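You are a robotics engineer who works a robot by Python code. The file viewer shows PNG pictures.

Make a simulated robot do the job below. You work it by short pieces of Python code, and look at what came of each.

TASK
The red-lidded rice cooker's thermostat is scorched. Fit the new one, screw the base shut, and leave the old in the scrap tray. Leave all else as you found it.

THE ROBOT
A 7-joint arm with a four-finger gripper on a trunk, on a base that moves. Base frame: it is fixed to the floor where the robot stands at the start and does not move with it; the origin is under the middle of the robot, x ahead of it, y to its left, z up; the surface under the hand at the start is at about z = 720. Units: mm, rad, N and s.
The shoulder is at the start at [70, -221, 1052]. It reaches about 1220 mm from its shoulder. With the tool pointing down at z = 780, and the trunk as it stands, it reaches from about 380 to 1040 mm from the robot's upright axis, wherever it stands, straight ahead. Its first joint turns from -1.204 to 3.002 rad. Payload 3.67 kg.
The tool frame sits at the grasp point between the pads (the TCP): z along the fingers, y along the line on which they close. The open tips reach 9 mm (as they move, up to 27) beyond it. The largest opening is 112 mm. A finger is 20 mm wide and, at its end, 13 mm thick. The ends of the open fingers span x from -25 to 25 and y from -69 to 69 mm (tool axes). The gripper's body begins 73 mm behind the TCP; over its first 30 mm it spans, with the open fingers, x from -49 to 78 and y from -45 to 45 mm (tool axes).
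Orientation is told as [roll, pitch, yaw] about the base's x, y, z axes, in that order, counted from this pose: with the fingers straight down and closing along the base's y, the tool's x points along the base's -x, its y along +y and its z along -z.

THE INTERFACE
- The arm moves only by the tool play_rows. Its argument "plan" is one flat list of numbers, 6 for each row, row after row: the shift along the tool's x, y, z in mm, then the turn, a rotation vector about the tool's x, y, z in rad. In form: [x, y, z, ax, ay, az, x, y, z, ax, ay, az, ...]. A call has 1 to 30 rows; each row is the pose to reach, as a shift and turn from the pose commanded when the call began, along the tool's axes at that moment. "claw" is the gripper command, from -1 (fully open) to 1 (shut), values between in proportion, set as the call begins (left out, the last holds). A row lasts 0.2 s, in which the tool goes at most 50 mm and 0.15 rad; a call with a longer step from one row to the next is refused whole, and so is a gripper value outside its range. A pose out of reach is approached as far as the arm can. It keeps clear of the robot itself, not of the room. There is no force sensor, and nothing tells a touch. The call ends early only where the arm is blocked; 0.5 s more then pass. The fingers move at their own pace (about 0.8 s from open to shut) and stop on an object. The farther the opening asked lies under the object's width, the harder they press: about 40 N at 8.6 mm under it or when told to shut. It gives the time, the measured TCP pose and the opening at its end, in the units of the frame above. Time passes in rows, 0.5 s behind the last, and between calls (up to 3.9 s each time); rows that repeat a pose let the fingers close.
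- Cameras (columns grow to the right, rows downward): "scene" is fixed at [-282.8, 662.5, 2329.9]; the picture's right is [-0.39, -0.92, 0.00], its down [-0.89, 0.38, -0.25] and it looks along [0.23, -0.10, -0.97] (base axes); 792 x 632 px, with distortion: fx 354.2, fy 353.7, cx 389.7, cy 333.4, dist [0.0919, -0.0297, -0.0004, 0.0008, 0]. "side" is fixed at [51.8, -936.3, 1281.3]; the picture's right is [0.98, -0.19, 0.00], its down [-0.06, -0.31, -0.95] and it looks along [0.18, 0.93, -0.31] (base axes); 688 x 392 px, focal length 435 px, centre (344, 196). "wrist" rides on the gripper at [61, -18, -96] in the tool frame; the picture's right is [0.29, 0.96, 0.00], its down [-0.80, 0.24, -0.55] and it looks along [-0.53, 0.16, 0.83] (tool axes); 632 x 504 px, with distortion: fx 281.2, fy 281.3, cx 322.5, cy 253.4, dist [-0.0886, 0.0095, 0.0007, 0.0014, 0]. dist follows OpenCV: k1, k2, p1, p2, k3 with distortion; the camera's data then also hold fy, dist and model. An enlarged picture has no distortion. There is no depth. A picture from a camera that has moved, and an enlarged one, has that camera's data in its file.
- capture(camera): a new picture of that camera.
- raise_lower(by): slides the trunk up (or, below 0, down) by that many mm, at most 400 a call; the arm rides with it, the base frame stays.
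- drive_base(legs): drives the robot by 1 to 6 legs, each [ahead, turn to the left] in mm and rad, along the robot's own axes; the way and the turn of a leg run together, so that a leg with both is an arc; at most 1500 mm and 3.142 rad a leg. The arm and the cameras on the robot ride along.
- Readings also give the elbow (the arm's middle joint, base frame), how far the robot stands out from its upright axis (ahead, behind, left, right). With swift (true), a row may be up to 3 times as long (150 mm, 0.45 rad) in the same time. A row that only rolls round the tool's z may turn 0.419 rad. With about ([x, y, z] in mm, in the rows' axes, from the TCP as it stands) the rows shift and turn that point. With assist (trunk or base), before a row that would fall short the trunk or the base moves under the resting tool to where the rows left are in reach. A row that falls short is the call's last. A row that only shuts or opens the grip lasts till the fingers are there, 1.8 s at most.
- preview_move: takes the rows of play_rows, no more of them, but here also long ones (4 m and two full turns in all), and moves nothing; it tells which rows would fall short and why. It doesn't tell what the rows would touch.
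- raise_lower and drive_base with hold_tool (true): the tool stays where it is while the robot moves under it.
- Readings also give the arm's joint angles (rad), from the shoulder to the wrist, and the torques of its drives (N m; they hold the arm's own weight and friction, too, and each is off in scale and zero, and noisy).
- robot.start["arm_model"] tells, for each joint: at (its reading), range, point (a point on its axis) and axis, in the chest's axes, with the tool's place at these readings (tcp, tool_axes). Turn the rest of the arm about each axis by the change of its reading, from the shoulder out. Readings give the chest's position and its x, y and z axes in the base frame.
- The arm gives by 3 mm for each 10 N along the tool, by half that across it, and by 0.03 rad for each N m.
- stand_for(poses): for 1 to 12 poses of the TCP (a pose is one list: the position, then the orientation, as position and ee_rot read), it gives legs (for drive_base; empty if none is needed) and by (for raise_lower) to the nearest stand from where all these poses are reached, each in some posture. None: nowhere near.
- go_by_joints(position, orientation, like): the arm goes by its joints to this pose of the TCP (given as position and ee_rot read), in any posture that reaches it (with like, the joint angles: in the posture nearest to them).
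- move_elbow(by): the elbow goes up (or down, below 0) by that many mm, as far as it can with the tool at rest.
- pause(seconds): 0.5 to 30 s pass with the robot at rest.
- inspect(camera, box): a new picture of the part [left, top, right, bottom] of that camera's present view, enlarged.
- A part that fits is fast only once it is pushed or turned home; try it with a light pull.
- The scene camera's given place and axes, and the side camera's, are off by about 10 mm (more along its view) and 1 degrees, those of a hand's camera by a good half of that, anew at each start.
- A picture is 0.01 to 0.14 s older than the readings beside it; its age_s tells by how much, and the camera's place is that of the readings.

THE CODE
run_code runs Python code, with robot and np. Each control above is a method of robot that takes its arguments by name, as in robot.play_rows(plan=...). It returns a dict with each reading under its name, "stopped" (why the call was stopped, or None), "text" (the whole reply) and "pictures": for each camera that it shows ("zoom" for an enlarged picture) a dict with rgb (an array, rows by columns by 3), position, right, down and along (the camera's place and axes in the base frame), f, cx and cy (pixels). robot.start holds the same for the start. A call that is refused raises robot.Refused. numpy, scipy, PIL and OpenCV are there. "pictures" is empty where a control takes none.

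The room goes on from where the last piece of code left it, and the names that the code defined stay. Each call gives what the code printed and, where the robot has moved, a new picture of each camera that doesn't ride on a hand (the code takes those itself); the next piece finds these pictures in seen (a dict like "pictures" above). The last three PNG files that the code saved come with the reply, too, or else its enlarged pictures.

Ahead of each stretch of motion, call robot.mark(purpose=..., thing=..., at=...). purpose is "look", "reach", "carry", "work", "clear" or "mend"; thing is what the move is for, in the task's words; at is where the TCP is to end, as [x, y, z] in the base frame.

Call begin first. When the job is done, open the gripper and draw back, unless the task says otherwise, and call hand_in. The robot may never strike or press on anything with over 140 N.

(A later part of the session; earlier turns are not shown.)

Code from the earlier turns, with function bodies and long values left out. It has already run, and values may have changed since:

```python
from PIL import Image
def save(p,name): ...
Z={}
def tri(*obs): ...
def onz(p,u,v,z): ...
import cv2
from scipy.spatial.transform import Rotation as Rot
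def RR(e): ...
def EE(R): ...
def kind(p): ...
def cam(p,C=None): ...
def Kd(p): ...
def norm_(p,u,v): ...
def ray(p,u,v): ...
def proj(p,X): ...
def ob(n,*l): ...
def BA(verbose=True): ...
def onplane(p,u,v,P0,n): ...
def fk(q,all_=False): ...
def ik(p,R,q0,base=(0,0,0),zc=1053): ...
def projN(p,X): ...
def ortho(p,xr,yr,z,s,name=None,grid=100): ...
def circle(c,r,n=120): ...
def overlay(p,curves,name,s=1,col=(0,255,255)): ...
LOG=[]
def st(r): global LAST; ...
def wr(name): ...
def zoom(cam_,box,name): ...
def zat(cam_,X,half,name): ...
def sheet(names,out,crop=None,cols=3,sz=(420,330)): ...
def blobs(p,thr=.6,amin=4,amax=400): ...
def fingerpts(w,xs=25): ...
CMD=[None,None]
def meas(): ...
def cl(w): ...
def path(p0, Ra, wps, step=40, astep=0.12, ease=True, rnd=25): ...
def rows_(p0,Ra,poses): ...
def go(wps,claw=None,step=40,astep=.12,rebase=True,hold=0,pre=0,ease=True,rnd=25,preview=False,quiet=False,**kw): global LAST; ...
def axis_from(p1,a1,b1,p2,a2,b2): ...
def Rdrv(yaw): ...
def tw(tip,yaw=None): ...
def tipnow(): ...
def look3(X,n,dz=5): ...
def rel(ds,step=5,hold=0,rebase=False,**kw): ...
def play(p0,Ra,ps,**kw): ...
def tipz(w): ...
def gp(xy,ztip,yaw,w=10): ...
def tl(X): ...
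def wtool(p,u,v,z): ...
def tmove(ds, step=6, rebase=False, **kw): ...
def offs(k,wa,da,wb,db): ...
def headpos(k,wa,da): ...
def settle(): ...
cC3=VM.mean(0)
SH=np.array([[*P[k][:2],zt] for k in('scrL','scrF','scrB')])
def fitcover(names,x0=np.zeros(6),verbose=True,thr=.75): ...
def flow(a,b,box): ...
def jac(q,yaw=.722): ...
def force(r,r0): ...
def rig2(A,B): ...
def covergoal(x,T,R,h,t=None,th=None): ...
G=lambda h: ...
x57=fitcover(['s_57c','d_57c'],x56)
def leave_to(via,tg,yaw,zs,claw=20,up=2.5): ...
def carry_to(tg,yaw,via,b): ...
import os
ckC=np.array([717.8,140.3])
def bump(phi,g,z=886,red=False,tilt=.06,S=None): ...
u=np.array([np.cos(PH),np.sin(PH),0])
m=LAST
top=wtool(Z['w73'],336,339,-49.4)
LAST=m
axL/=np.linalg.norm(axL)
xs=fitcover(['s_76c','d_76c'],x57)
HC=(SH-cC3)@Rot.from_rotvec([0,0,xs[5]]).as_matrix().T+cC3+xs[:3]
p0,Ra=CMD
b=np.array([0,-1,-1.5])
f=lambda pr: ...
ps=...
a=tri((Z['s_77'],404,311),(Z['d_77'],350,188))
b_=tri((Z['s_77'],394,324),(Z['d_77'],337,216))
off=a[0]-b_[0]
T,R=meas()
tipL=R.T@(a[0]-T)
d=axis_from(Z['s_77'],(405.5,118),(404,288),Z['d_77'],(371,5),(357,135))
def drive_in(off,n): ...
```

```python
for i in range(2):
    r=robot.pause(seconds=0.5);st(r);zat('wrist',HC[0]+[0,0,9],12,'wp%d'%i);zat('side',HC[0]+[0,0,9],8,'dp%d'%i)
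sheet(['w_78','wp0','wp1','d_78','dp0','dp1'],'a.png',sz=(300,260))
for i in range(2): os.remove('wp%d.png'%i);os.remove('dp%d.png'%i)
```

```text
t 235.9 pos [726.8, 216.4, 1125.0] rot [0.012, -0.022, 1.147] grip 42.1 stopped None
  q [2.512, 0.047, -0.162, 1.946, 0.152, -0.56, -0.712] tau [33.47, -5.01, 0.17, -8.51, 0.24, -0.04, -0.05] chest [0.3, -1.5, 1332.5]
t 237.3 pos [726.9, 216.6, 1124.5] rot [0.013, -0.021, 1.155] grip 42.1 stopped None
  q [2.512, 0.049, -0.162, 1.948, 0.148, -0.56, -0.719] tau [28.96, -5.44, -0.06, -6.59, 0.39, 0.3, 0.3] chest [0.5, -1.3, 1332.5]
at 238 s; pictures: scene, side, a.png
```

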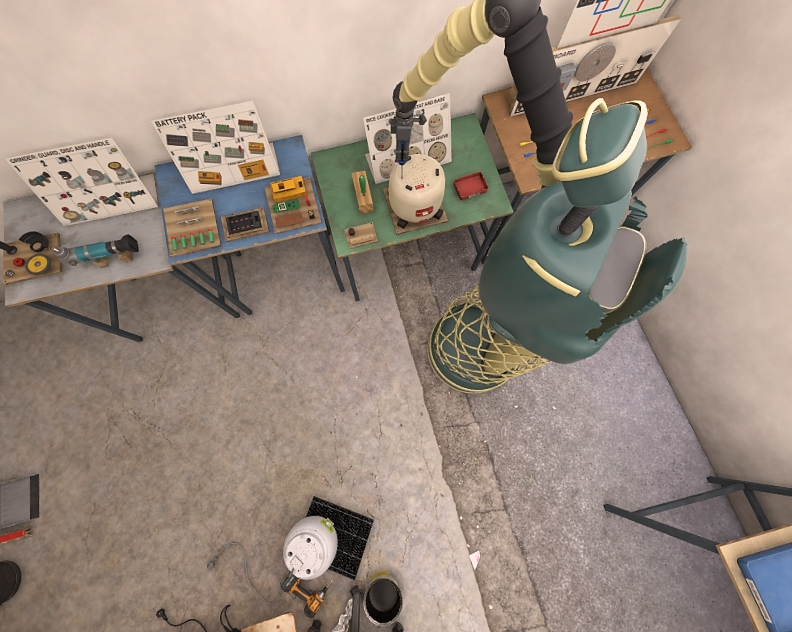

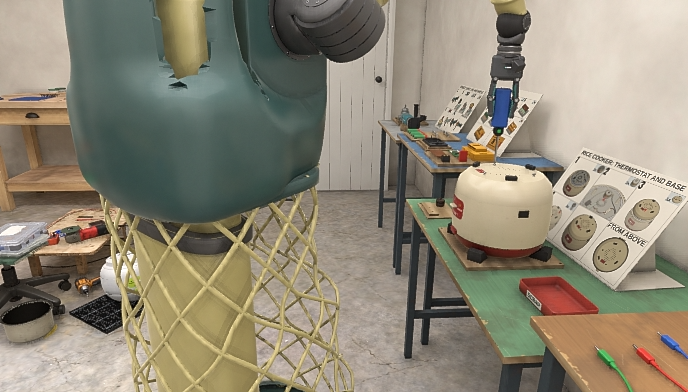

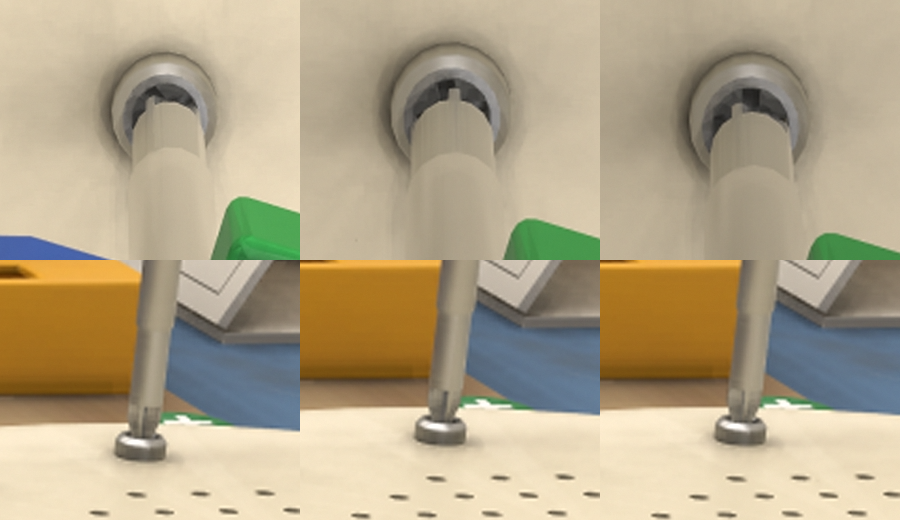

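```python
zat('wrist',HC[0]+[0,0,9],12,'wp0')
for i in (1,2):
    r=robot.pause(seconds=0.5);st(r);zat('wrist',HC[0]+[0,0,9],12,'wp%d'%i)
sheet(['wp0','wp1','wp2'],'a.png',sz=(300,300))
for i in range(3): os.remove('wp%d.png'%i)
```

```text
t 238.5 pos [726.7, 216.5, 1124.8] rot [0.014, -0.021, 1.152] grip 42.1 stopped None
  q [2.513, 0.047, -0.162, 1.948, 0.148, -0.56, -0.716] tau [33.36, -5.99, -0.01, -8.74, -0.05, -0.49, -0.19] chest [0.4, -1.4, 1332.6]
t 239.8 pos [726.3, 216.2, 1125.0] rot [0.012, -0.022, 1.155] grip 42.1 stopped None
  q [2.513, 0.049, -0.161, 1.948, 0.148, -0.56, -0.719] tau [33.44, -6.53, 0.32, -10.82, 0.0, -0.04, -0.26] chest [0.6, -1.3, 1332.5]
at 240 s; pictures: scene, side, a.png
```

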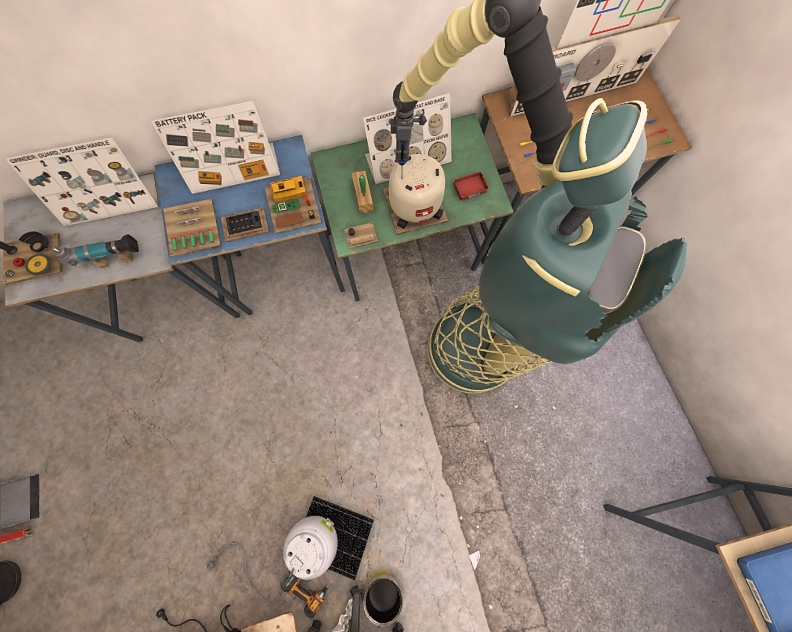

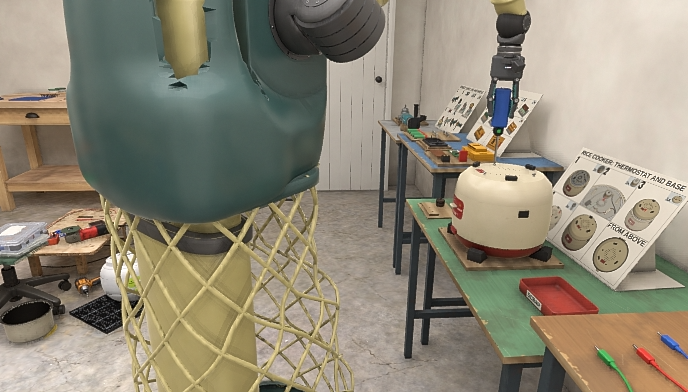

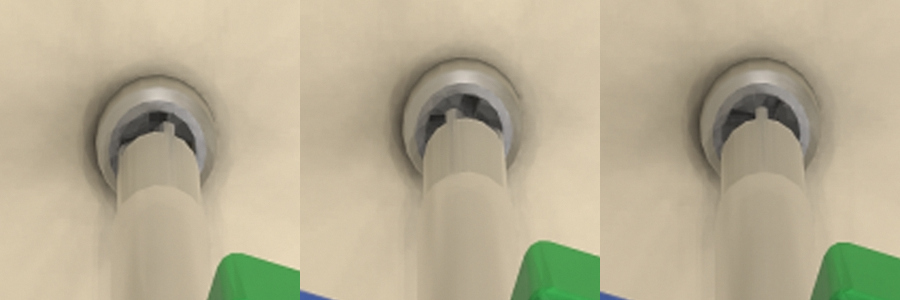

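```python
ims=[]
for n,(cx,cy) in [('wp0',(322,245)),('wp1',(330,228)),('wp2',(328,228))]:
    a=Z[n]['rgb'][cy-75:cy+45,cx-70:cx+70].astype(np.float32);a=np.clip((a/255)**.7*255,0,255).astype(np.uint8)
    ims.append(np.array(Image.fromarray(a).resize((420,360),Image.LANCZOS)))
Image.fromarray(np.hstack(ims)).save('a.png')
```

```text
at 240 s; pictures: a.png
```

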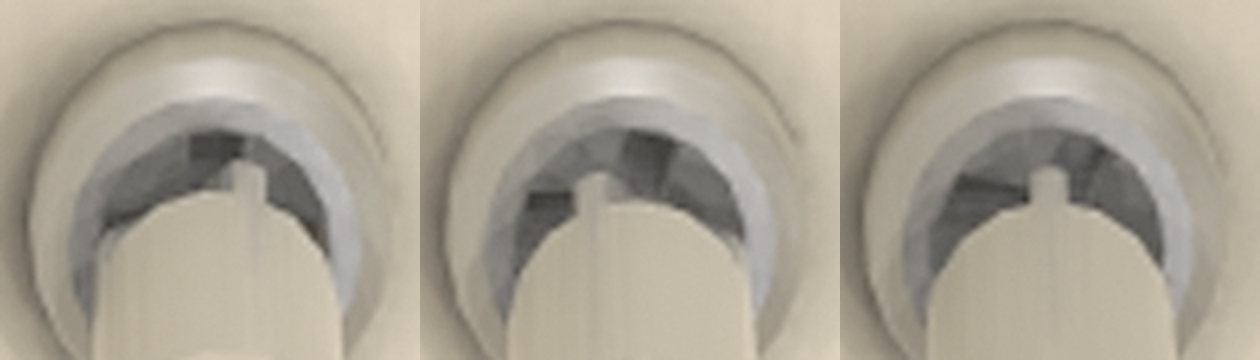

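```python
def heads(names,X,out='a.png'):
    ims=[]
    for n in names:
        p=Z[n];g=cv2.cvtColor(p['rgb'],cv2.COLOR_RGB2GRAY);u,v=proj(p,X);u,v=int(u)+5,int(v)-15
        a=p['rgb'][v-85:v+55,u-80:u+80].astype(np.float32);a=np.clip((a/255)**.7*255,0,255).astype(np.uint8)
        ims.append(np.array(Image.fromarray(a).resize((400,350),Image.LANCZOS)))
    Image.fromarray(np.hstack(ims)).save(out)
    for n in names:
        if os.path.exists(n+'.png'): os.remove(n+'.png')
r0=[r for r in LOG if abs(r['time_s']-226.8)<.05][0]
rel([[0,0,-5]],step=2.5,hold=3);print(force(LAST,r0));zat('wrist',HC[0]+[0,0,9],12,'wp0')
rel([],hold=2) if False else None
r=robot.pause(seconds=0.5);st(r);zat('wrist',HC[0]+[0,0,9],12,'wp1');print(force(LAST,r0))
heads(['wp0','wp1'],HC[0]+[0,0,4])
```

```text
t 242.3 pos [726.1, 217.6, 1122.5] rot [0.015, -0.025, 1.149] grip 42.1 stopped None
  q [2.508, 0.054, -0.161, 1.946, 0.15, -0.555, -0.717] tau [28.57, -4.89, -0.24, -5.94, -0.05, -0.36, 0.22] chest [0.1, -1.4, 1332.5]
  meas-cmd [0.2 2.  8. ] [ 0.0064 -0.0079 -0.0009]
[ -2.1  -1.5 -17.3]
t 243.6 pos [726.2, 216.3, 1121.8] rot [0.017, -0.031, 1.144] grip 42.1 stopped None
  q [2.508, 0.058, -0.161, 1.948, 0.152, -0.55, -0.717] tau [29.21, -6.67, -0.64, -5.3, -0.23, 0.06, 0.14] chest [-0.4, -1.6, 1332.5]
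[ -0.6  -1.7 -18.3]
at 244 s; pictures: scene, side, a.png
```

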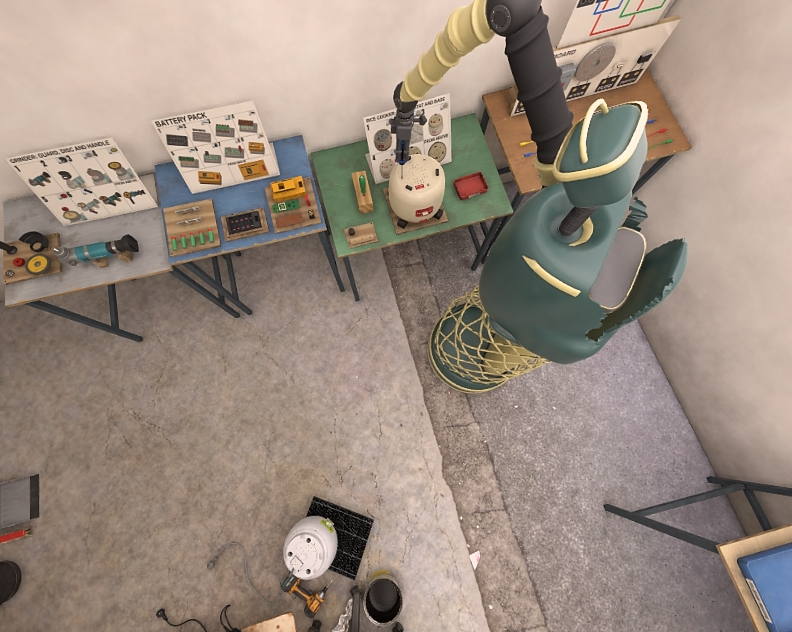

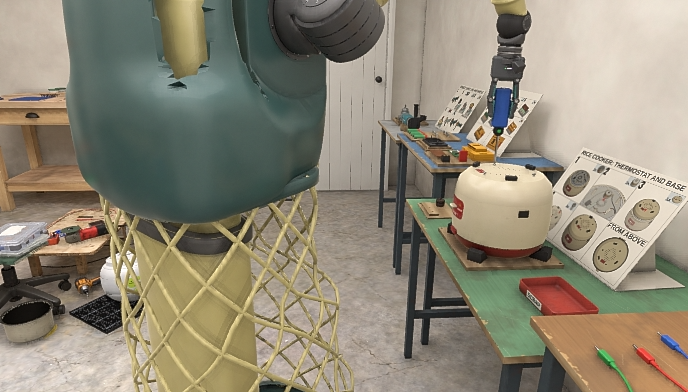

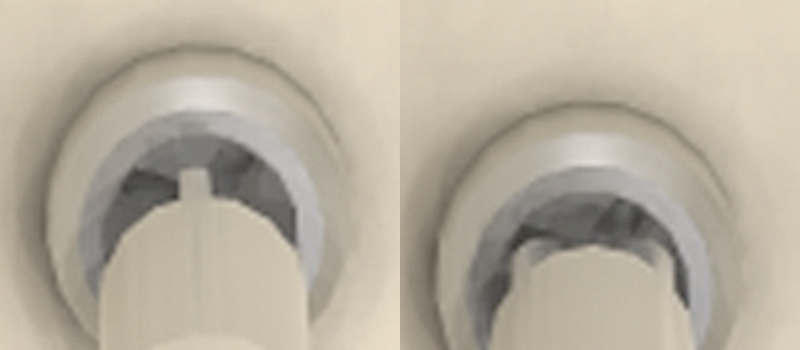

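```python
p0,Ra=CMD
tgt=tw(HC[2]+[0,0,16])
robot.mark(purpose='reach',thing='back base screw, with the driver',at=list(tgt[0]))
go([(p0+[0,0,22],Ra),(p0+[0,0,42],Ra),tw(HC[2]+[0,0,38]),tgt],rebase=False,step=30,rnd=10)
settle();look3(HC[2]+[0,0,9],'B1')
print(tipnow())
```

```text
t 246.6 pos [770.2, 85.9, 1145.6] rot [0.02, -0.016, 1.144] grip 42.1 stopped None
  q [2.597, 0.202, -0.325, 1.984, 0.049, -0.583, -0.848] tau [35.23, -15.23, 1.03, -12.17, 0.01, 0.23, -0.02] chest [0.6, -0.3, 1331.9]
  meas-cmd [ 0.2 -1.   4.1] [ 0.0002  0.0004 -0.0058]
t 247.1 pos [770.3, 86.2, 1145.5] rot [0.02, -0.016, 1.144] grip 42.1 stopped None
  q [2.597, 0.202, -0.325, 1.984, 0.049, -0.583, -0.848] tau [35.4, -15.61, 0.7, -12.6, 0.0, 0.21, -0.02] chest [0.8, -0.2, 1331.9]
  meas-cmd [ 0.3 -0.7  4. ]
[770.14109705  85.85477858 973.59701698]
at 247 s; pictures: scene, side, s_B1.png, d_B1.png, w_B1.png
```

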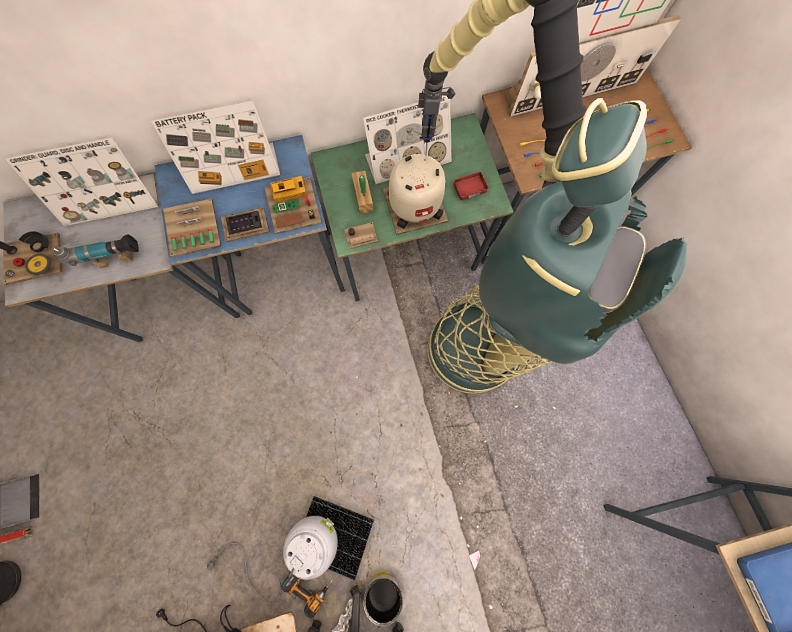

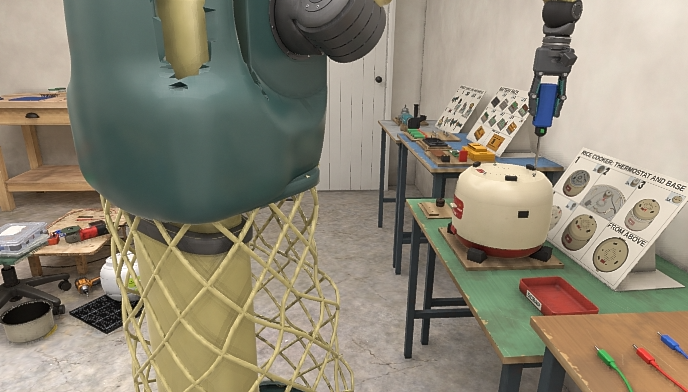

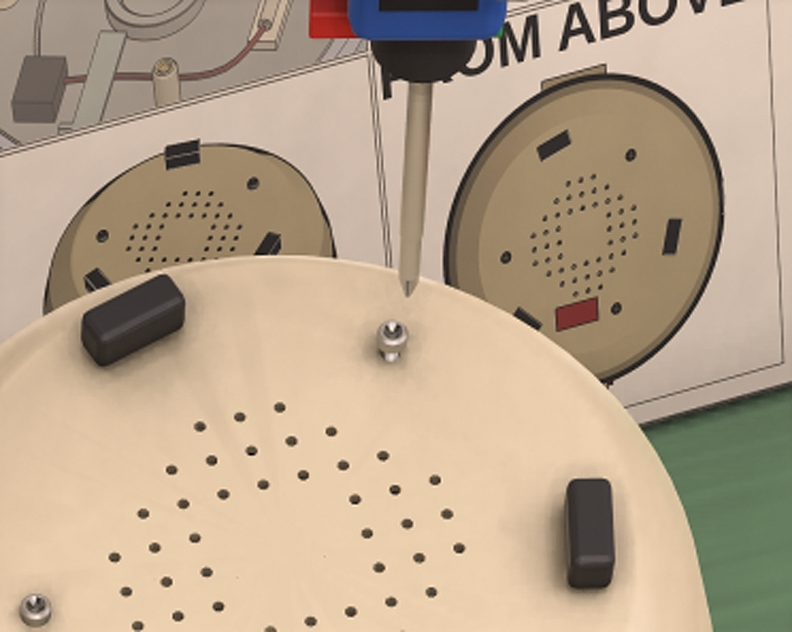

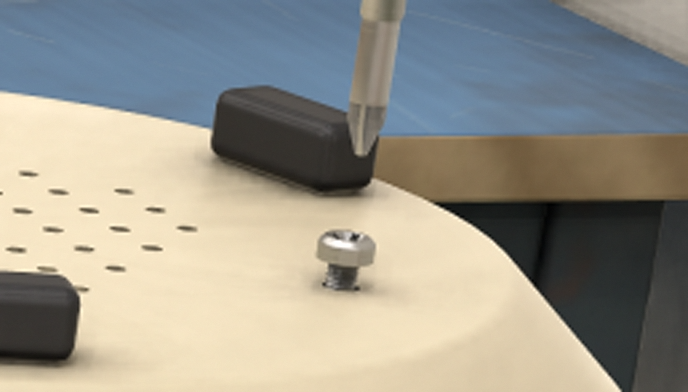

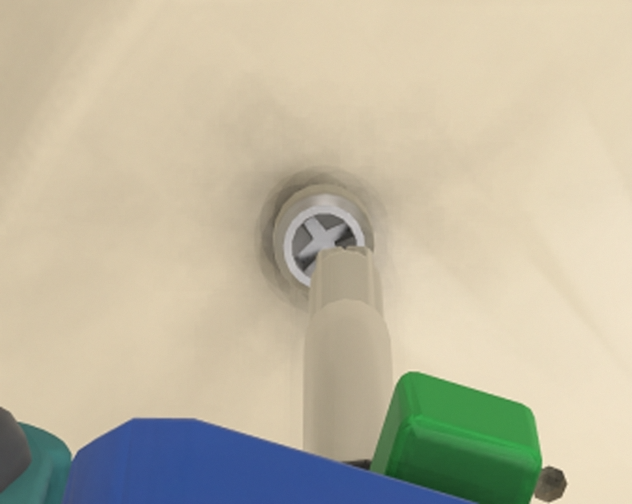

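```python
t=tri((Z['s_B1'],408,296),(Z['d_B1'],361,156));h=tri((Z['s_B1'],392.5,328),(Z['d_B1'],346.5,235))
print(t,h,t[0]-h[0]); print(tl(t[0]),tl(h[0]))
for z in (168,170,172): print(wtool(Z['w_B1'],345,250,z))
for z in (180,183): print(wtool(Z['w_B1'],324,243,z))
```

```text
(array([767.6,  82.3, 976.7]), [0.1, 0.1]) (array([769.5,  85.1, 962.5]), [0.4, 0.4]) [-1.9 -2.8 14.2]
[  7.4  -2.5 168.7] [  4.3  -3.4 182.9]
[  6.2  -1.7 168. ]
[  5.8  -1.5 170. ]
[  5.4  -1.4 172. ]
[  3.9  -2.7 180. ]
[  3.3  -2.5 183. ]
at 247 s; pictures: none, as the robot has not moved
```

```python
def axis_from(a,b,pa,pb):
    ns=[]
    for p,(q0,q1) in ((a,pa),(b,pb)):
        d0=ray(p,*q0)[1];d1=ray(p,*q1)[1];ns.append(np.cross(d0,d1))
    v=np.cross(*ns);v/=np.linalg.norm(v);return v*np.sign(-v[2])
v=axis_from(Z['s_B1'],Z['d_B1'],((420,85),(408,296)),((383.5,5),(361,156)));print(v,meas()[1].T@v)
```

```text
[-0.02135153 -0.03583491 -0.99912961] [ 0.05743909 -0.01536423  0.99823078]
at 247 s; pictures: none, as the robot has not moved
```

```python
tipL=np.array([7.2,-2.4,168.7]);axL=np.array([.045,-.016,1.]);axL/=np.linalg.norm(axL)
hd=h[0].copy();bias=meas()[0]-CMD[0]
P,R=tw(hd+[0,0,7]);P=P-[bias[0],bias[1],2.5]
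robot.mark(purpose='reach',thing='back base screw, with the driver',at=list(P))
go([(P,R)],rebase=False,step=5,astep=.015)
settle();look3(HC[2]+[0,0,9],'B2');print(tipnow())
```

```text
t 248.3 pos [770.2, 84.8, 1138.8] rot [0.015, -0.046, 1.148] grip 42.1 stopped None
  q [2.602, 0.223, -0.321, 2.002, 0.051, -0.541, -0.857] tau [35.21, -16.05, 1.24, -12.31, 0.06, 0.28, -0.05] chest [0.7, -0.5, 1331.9]
  meas-cmd [ 0.9 -0.5  2.9] [ 0.0006 -0.0013 -0.0017]
t 248.8 pos [770.4, 84.9, 1138.8] rot [0.015, -0.045, 1.145] grip 42.1 stopped None
  q [2.602, 0.222, -0.321, 2.002, 0.051, -0.541, -0.857] tau [35.01, -16.31, 1.16, -12.13, 0.0, 0.33, -0.04] chest [0.8, -0.3, 1331.9]
  meas-cmd [ 1.1 -0.4  2.9]
[770.4449691   85.31551997 969.92988624]
at 249 s; pictures: scene, side, s_B2.png, d_B2.png, w_B2.png
```

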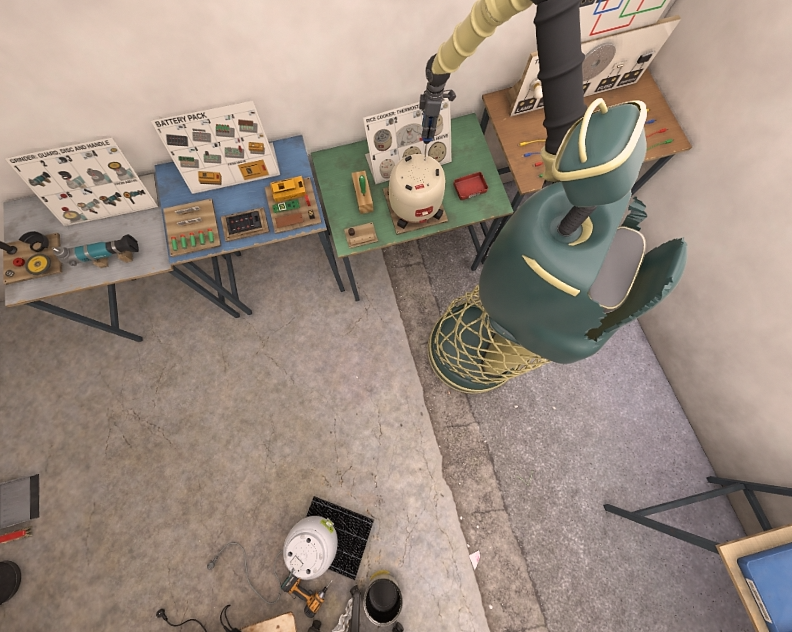

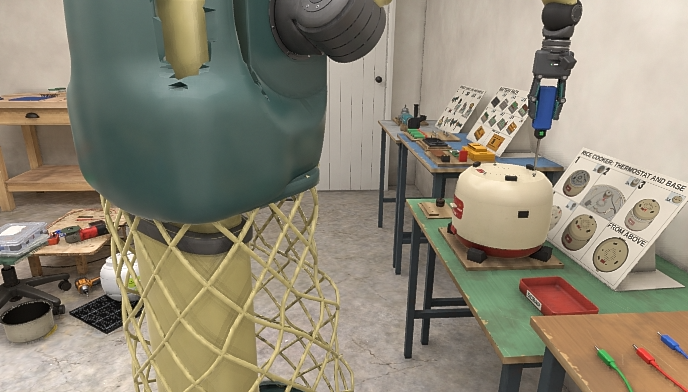

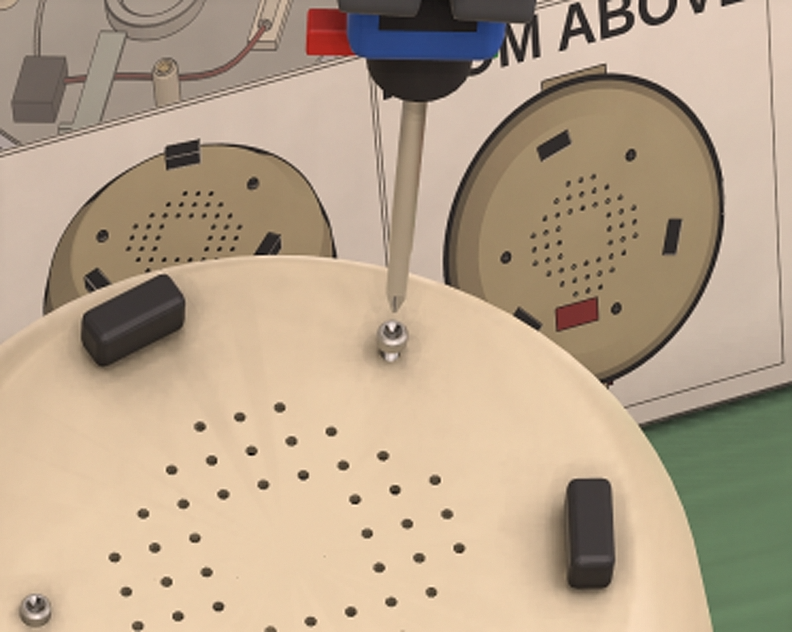

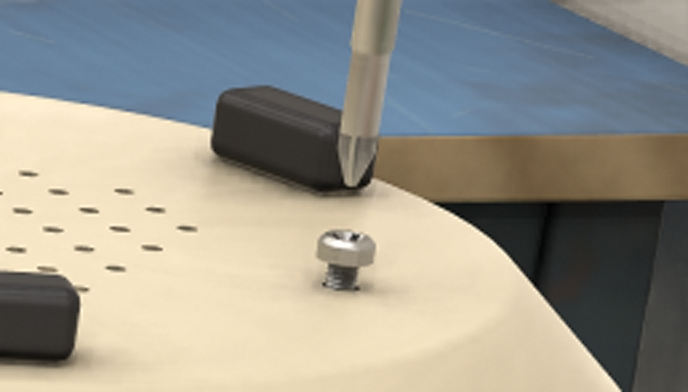

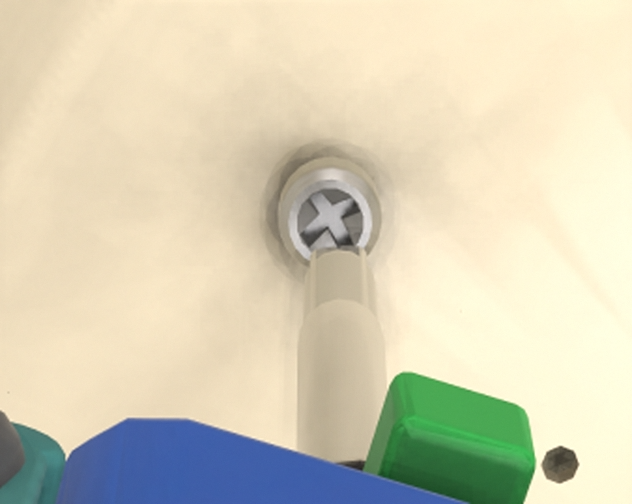

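```python
t=tri((Z['s_B2'],394.5,312),(Z['d_B2'],351,187));h=tri((Z['s_B2'],392.5,328),(Z['d_B2'],346.5,235))
off=t[0]-h[0];print(t,h,off)
assert np.hypot(*off[:2])<2
robot.mark(purpose='work',thing='back base screw: drive it in',at=list(CMD[0]+[-off[0],-off[1],-off[2]-10]))
r0=LAST
drive_in(off,'B')
look3(HC[2]+[0,0,4],'B3')
```

```text
(array([768.8,  85.4, 970.5]), [0.1, 0.1]) (array([769.5,  85.1, 962.5]), [0.4, 0.4]) [-0.7  0.3  8. ]
t 253.5 pos [769.4, 85.3, 1122.5] rot [0.014, -0.042, 1.148] grip 42.1 stopped None
  q [2.573, 0.23, -0.314, 1.998, 0.047, -0.517, -0.855] tau [28.49, -13.0, 1.53, -8.55, 0.11, 0.64, 0.04] chest [-0.8, -1.3, 1332.3]
  meas-cmd [-0.6  0.3  8.1]
force [  0.9   1.5 -13.9] sunk -5.2999999999999545
at 256 s; pictures: scene, side, s_B3.png, d_B3.png, w_B3.png
```

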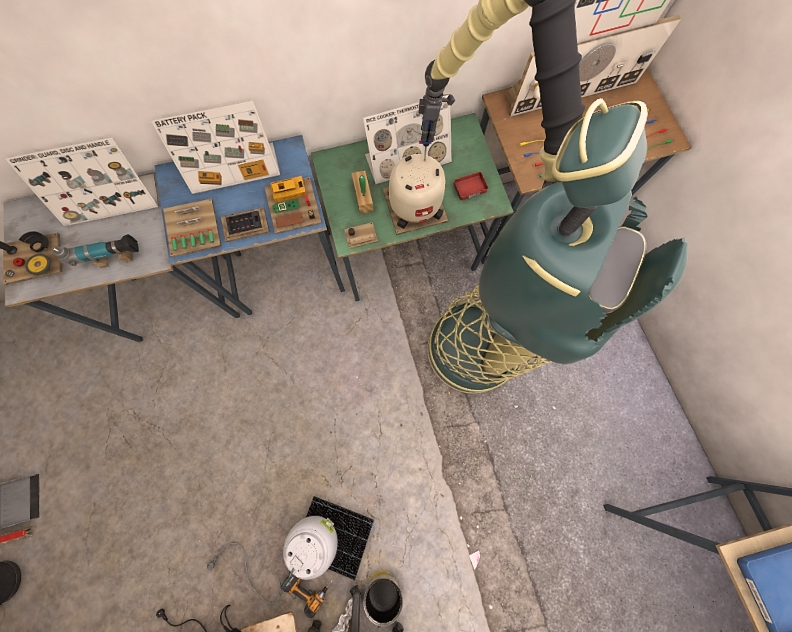

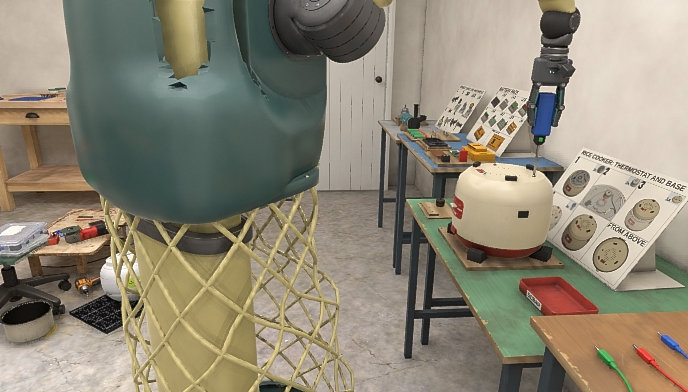

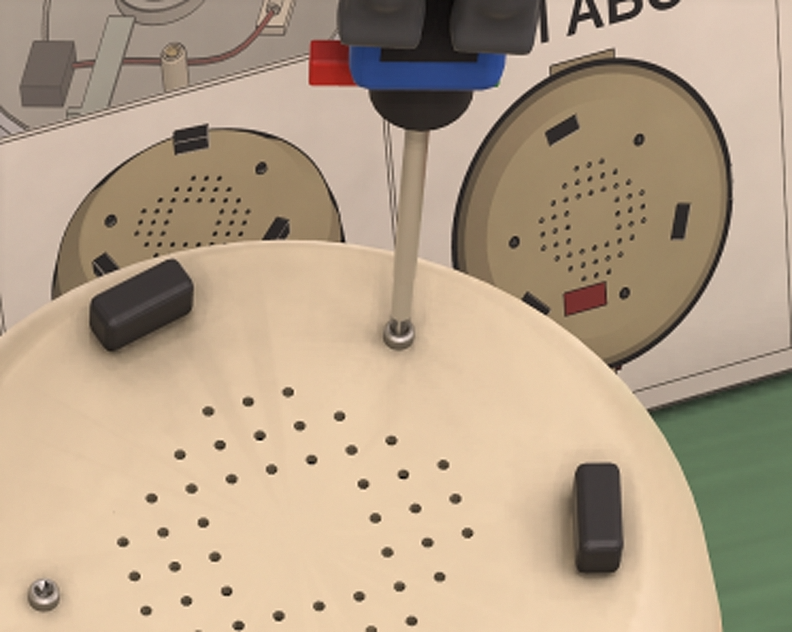

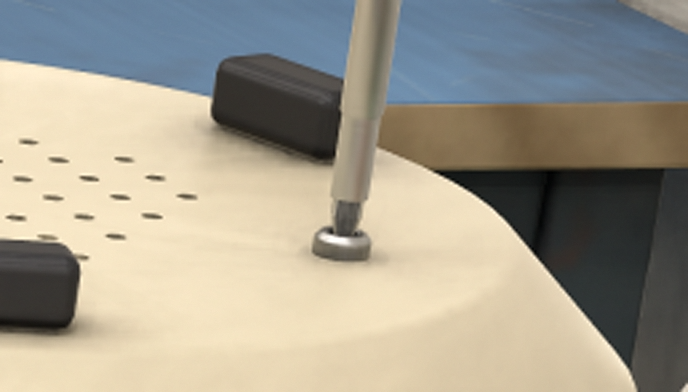

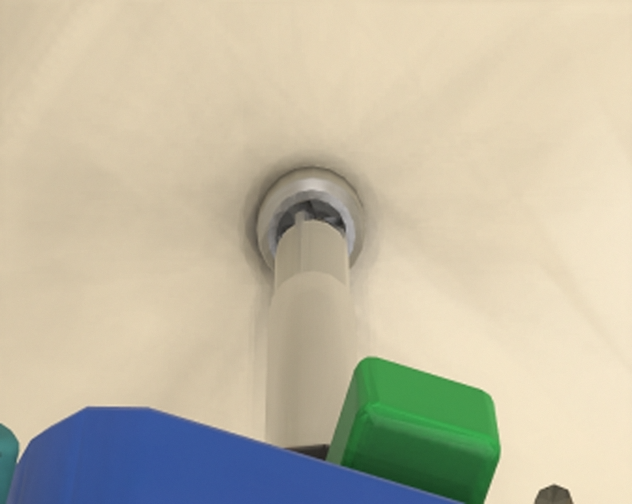

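```python
zat('wrist',HC[2]+[0,0,9],22,'w_B4')
r=robot.pause(seconds=0.5);st(r)
zat('wrist',HC[2]+[0,0,9],22,'w_B5')
heads(['w_B3','w_B4','w_B5'],HC[2]+[0,0,4])
```

```text
t 258.8 pos [770.5, 86.4, 1120.0] rot [0.006, -0.052, 1.146] grip 42.1 stopped None
  q [2.573, 0.232, -0.312, 2.005, 0.049, -0.496, -0.857] tau [30.17, -14.92, 1.76, -8.67, 0.08, -0.64, 0.0] chest [-0.5, -1.0, 1332.3]
at 259 s; pictures: scene, side, a.png
```

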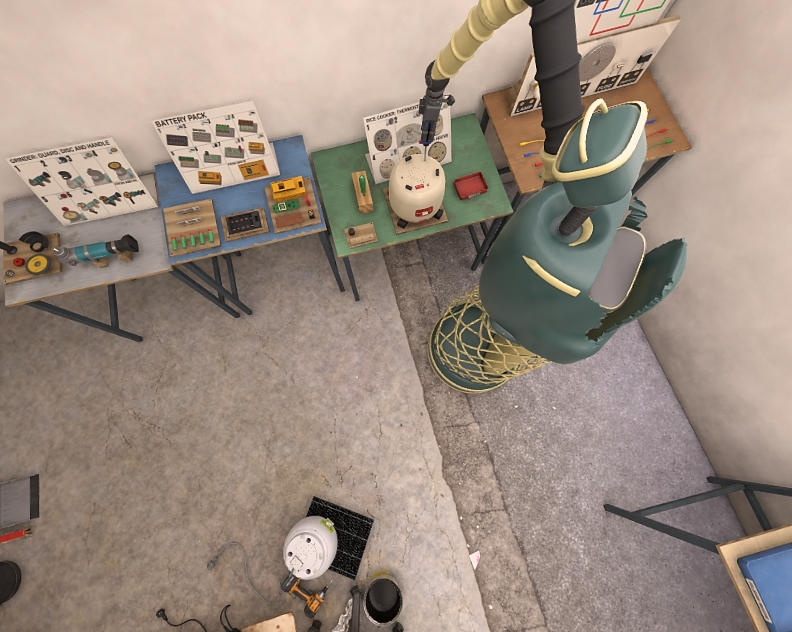

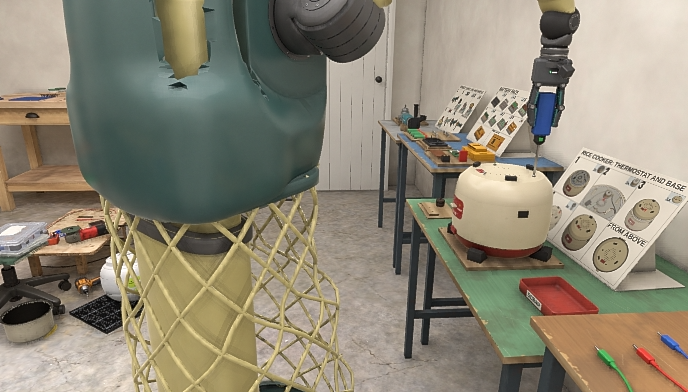

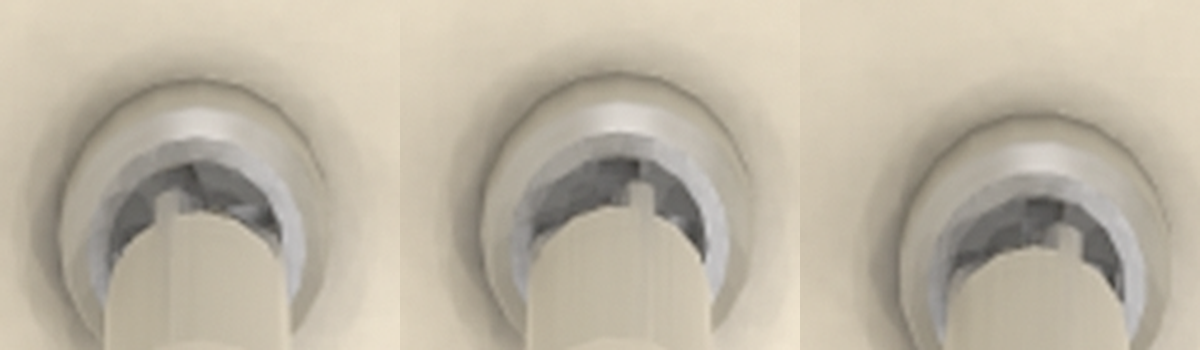

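```python
p0,Ra=CMD
tipL=np.array([7.2,-2.4,167.0])
tgt=tw(HC[1]+[-.5,0,15])
robot.mark(purpose='reach',thing='front base screw, with the driver',at=list(tgt[0]))
go([(p0+[0,0,20],Ra),(p0+[0,0,38],Ra),tw(HC[1]+[0,0,36]),tgt],rebase=False,step=30,rnd=10)
settle();look3(HC[1]+[0,0,9],'F1')
print(tipnow())
```

```text
t 261.6 pos [644.4, 122.9, 1136.4] rot [0.016, -0.046, 1.146] grip 42.1 stopped None
  q [2.683, 0.098, -0.216, 2.241, 0.126, -0.408, -0.777] tau [31.58, -9.85, 0.17, -10.32, 0.04, 0.33, 0.0] chest [1.0, -0.1, 1331.1]
  meas-cmd [-0.3  1.1  0.6] [ 0.001  -0.0004 -0.0036]
t 262.1 pos [644.6, 122.9, 1136.4] rot [0.016, -0.046, 1.146] grip 42.1 stopped None
  q [2.683, 0.098, -0.216, 2.241, 0.126, -0.408, -0.777] tau [30.99, -9.33, 0.42, -10.39, -0.01, 0.4, -0.05] chest [1.1, -0.1, 1331.0]
  meas-cmd [-0.1  1.1  0.6]
[644.55299289 123.45652595 969.22856683]
at 262 s; pictures: scene, side, s_F1.png, d_F1.png, w_F1.png
```

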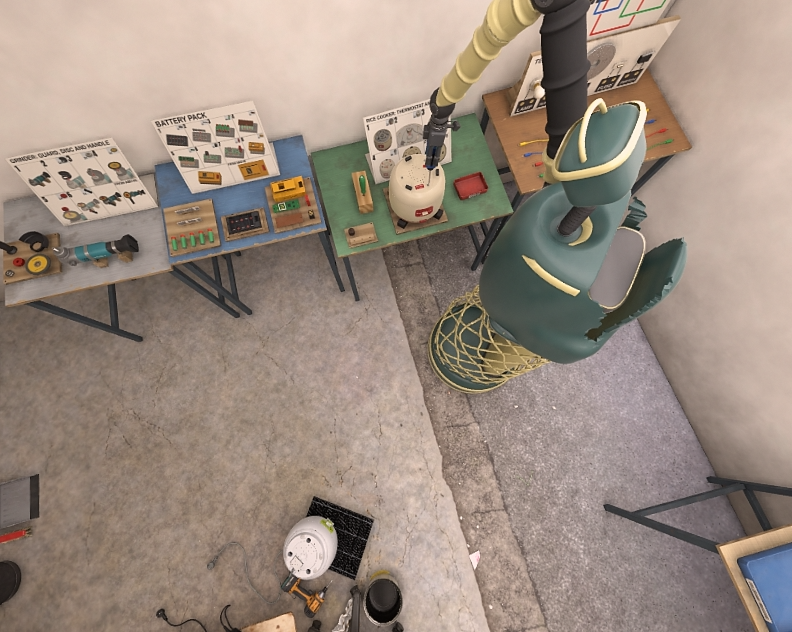

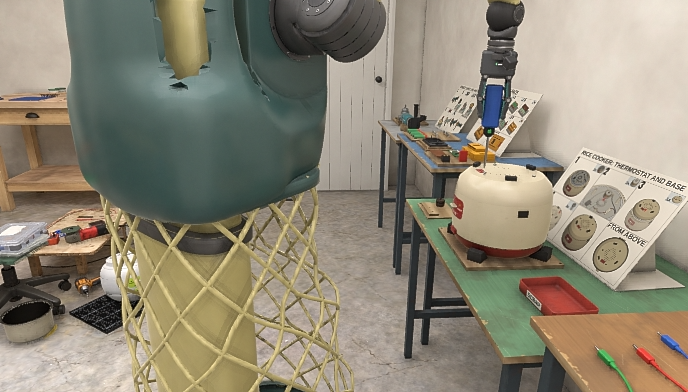

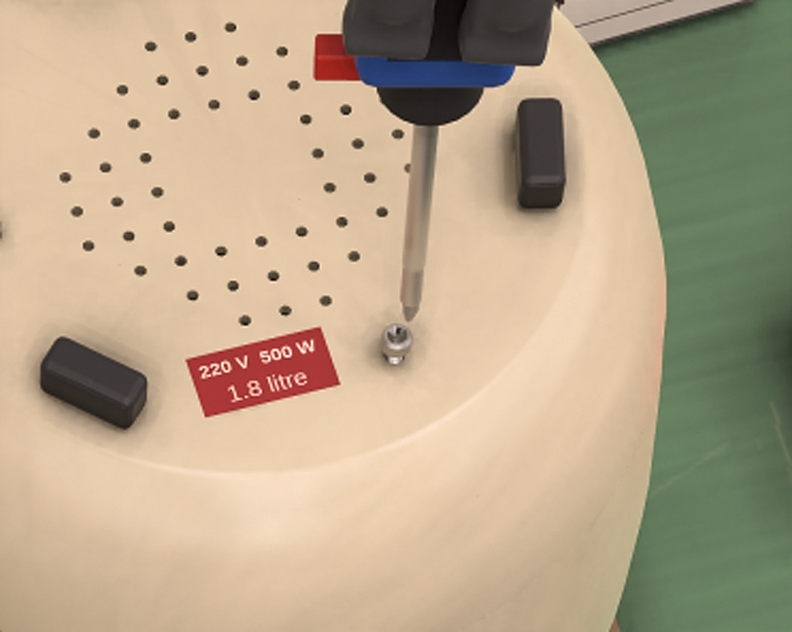

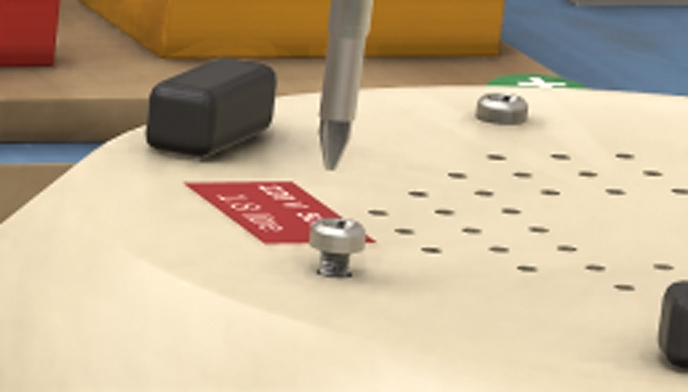

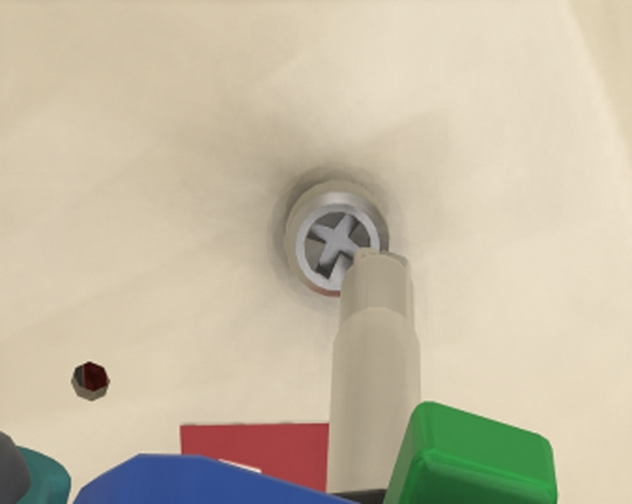

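```python
t=tri((Z['s_F1'],410,320),(Z['d_F1'],331,169));h=tri((Z['s_F1'],397,332),(Z['d_F1'],338,223))
off=t[0]-h[0];print(t,h,off,tl(t[0]))
v=axis_from(Z['s_F1'],Z['d_F1'],((426,128),(410,320)),((351.5,3),(331,169)));print(v,meas()[1].T@v)
```

```text
(array([641.4, 120.8, 972.4]), [0.1, 0.1]) (array([645.1, 122.2, 962.7]), [0.4, 0.4]) [-3.7 -1.4  9.7] [ 10.8  -0.6 163.7]
[-0.02568754 -0.02800896 -0.99927756] [ 0.0820187  -0.00408478  0.99662242]
at 262 s; pictures: none, as the robot has not moved
```

```python
tipL=np.array([10.8,-.6,163.7]);axL=np.array([.072,-.006,1.]);axL/=np.linalg.norm(axL)
hd=h[0].copy();bias=meas()[0]-CMD[0]
P,R=tw(hd+[0,0,6]);P=P-[bias[0]+.3,bias[1]-.3,1.0]
robot.mark(purpose='reach',thing='front base screw, with the driver',at=list(P))
go([(P,R)],rebase=False,step=5,astep=.015)
settle();look3(HC[1]+[0,0,9],'F2');print(tipnow())
```

```text
t 263.3 pos [645.0, 121.3, 1132.9] rot [0.002, -0.07, 1.146] grip 42.1 stopped None
  q [2.684, 0.11, -0.218, 2.257, 0.124, -0.365, -0.784] tau [30.91, -8.99, 0.09, -9.83, -0.08, 0.42, -0.06] chest [1.2, -0.2, 1331.0]
  meas-cmd [0.1 0.9 1.1] [-0.0033 -0.0029 -0.0041]
t 263.8 pos [644.6, 119.6, 1133.8] rot [0.002, -0.07, 1.146] grip 42.1 stopped None
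  q [2.684, 0.11, -0.218, 2.257, 0.122, -0.363, -0.784] tau [30.89, -10.22, 0.97, -10.22, 0.04, 0.35, 0.02] chest [1.3, -0.1, 1331.0]
  meas-cmd [-0.3 -0.8  2. ]
[645.12703817 120.10371191 969.74464804]
at 264 s; pictures: scene, side, s_F2.png, d_F2.png, w_F2.png
```

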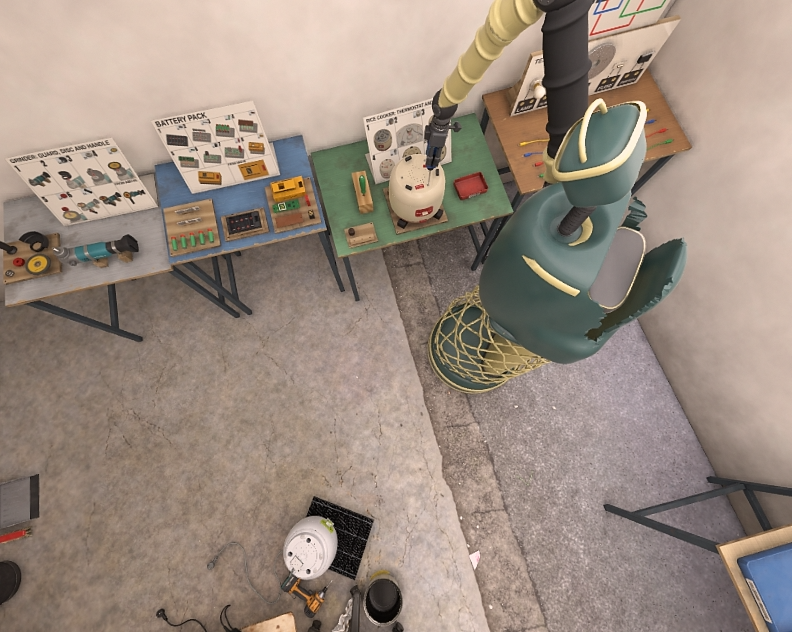

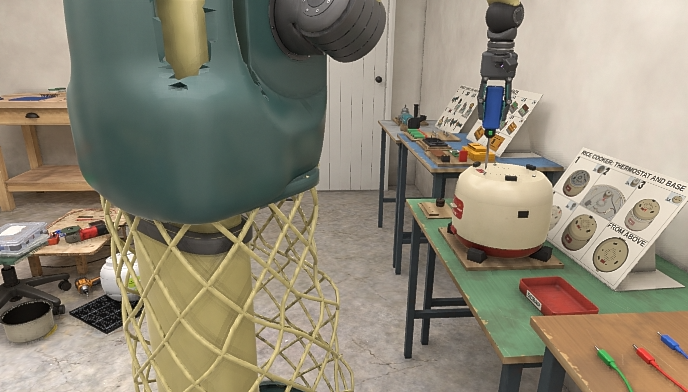

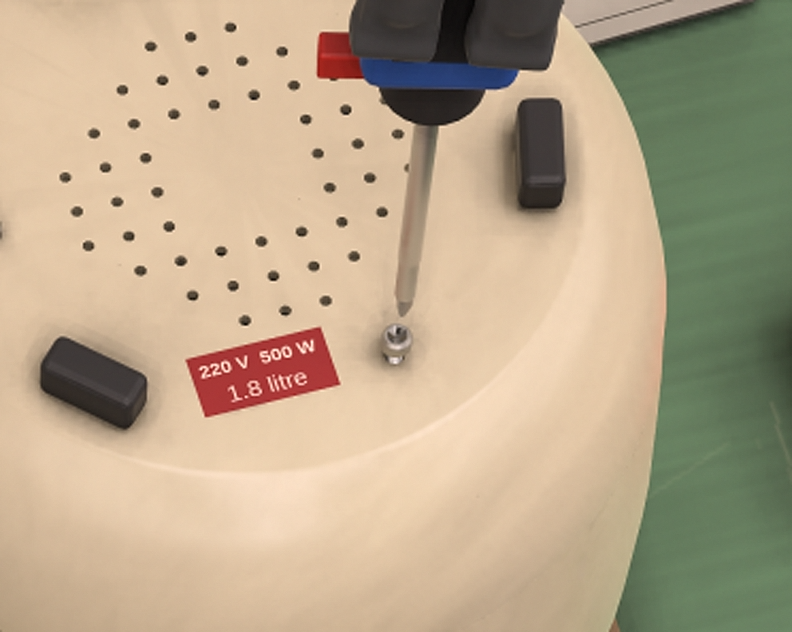

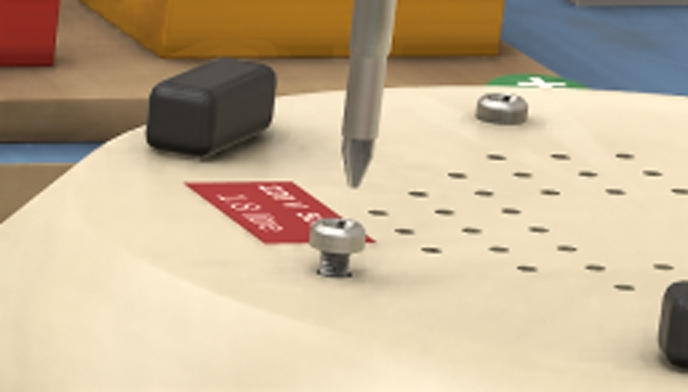

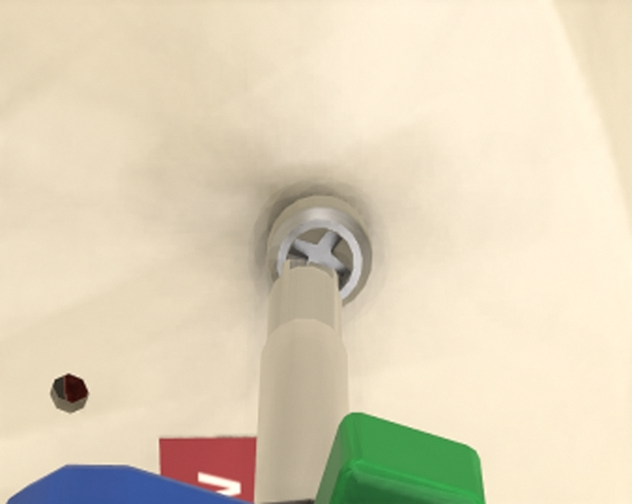

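```python
t=tri((Z['s_F2'],403,315),(Z['d_F2'],355,187));h=tri((Z['s_F2'],397,332),(Z['d_F2'],338,223))
off=t[0]-h[0];print(t,h,off)
assert np.hypot(*off[:2])<3
robot.mark(purpose='work',thing='front base screw: drive it in',at=list(CMD[0]+[-off[0],-off[1],-off[2]-10]))
r0=LAST
p0,Ra=CMD;dx,dy=-off[0],-off[1];zc=-off[2]-3.0
zs=[-.3,zc+5.5,zc+4,zc+2,zc,zc-2.5,zc-5]+list(np.linspace(zc-5.5,zc-10.5,11))+[zc-10.5]*5
play(p0,Ra,[(p0+[dx,dy,z],Ra) for z in zs]);print('force',force(LAST,r0),'sunk',meas()[0][2]-r0['position'][2]-zc)
look3(HC[1]+[0,0,4],'F3')
```

```text
(array([646. , 120.6, 969. ]), [0.2, 0.2]) (array([645.1, 122.2, 962.7]), [0.4, 0.4]) [ 0.9 -1.6  6.3]
t 268.4 pos [643.9, 123.5, 1118.7] rot [-0.002, -0.068, 1.155] grip 42.1 stopped None
  q [2.653, 0.112, -0.208, 2.257, 0.119, -0.333, -0.782] tau [24.54, -7.34, 1.52, -6.97, 0.42, 0.13, 0.31] chest [-0.1, 0.9, 1329.9]
  meas-cmd [-0.1  1.5  6.7]
force [ -1.2   2.2 -13.8] sunk -5.7999999999999545
at 269 s; pictures: scene, side, s_F3.png, d_F3.png, w_F3.png
```

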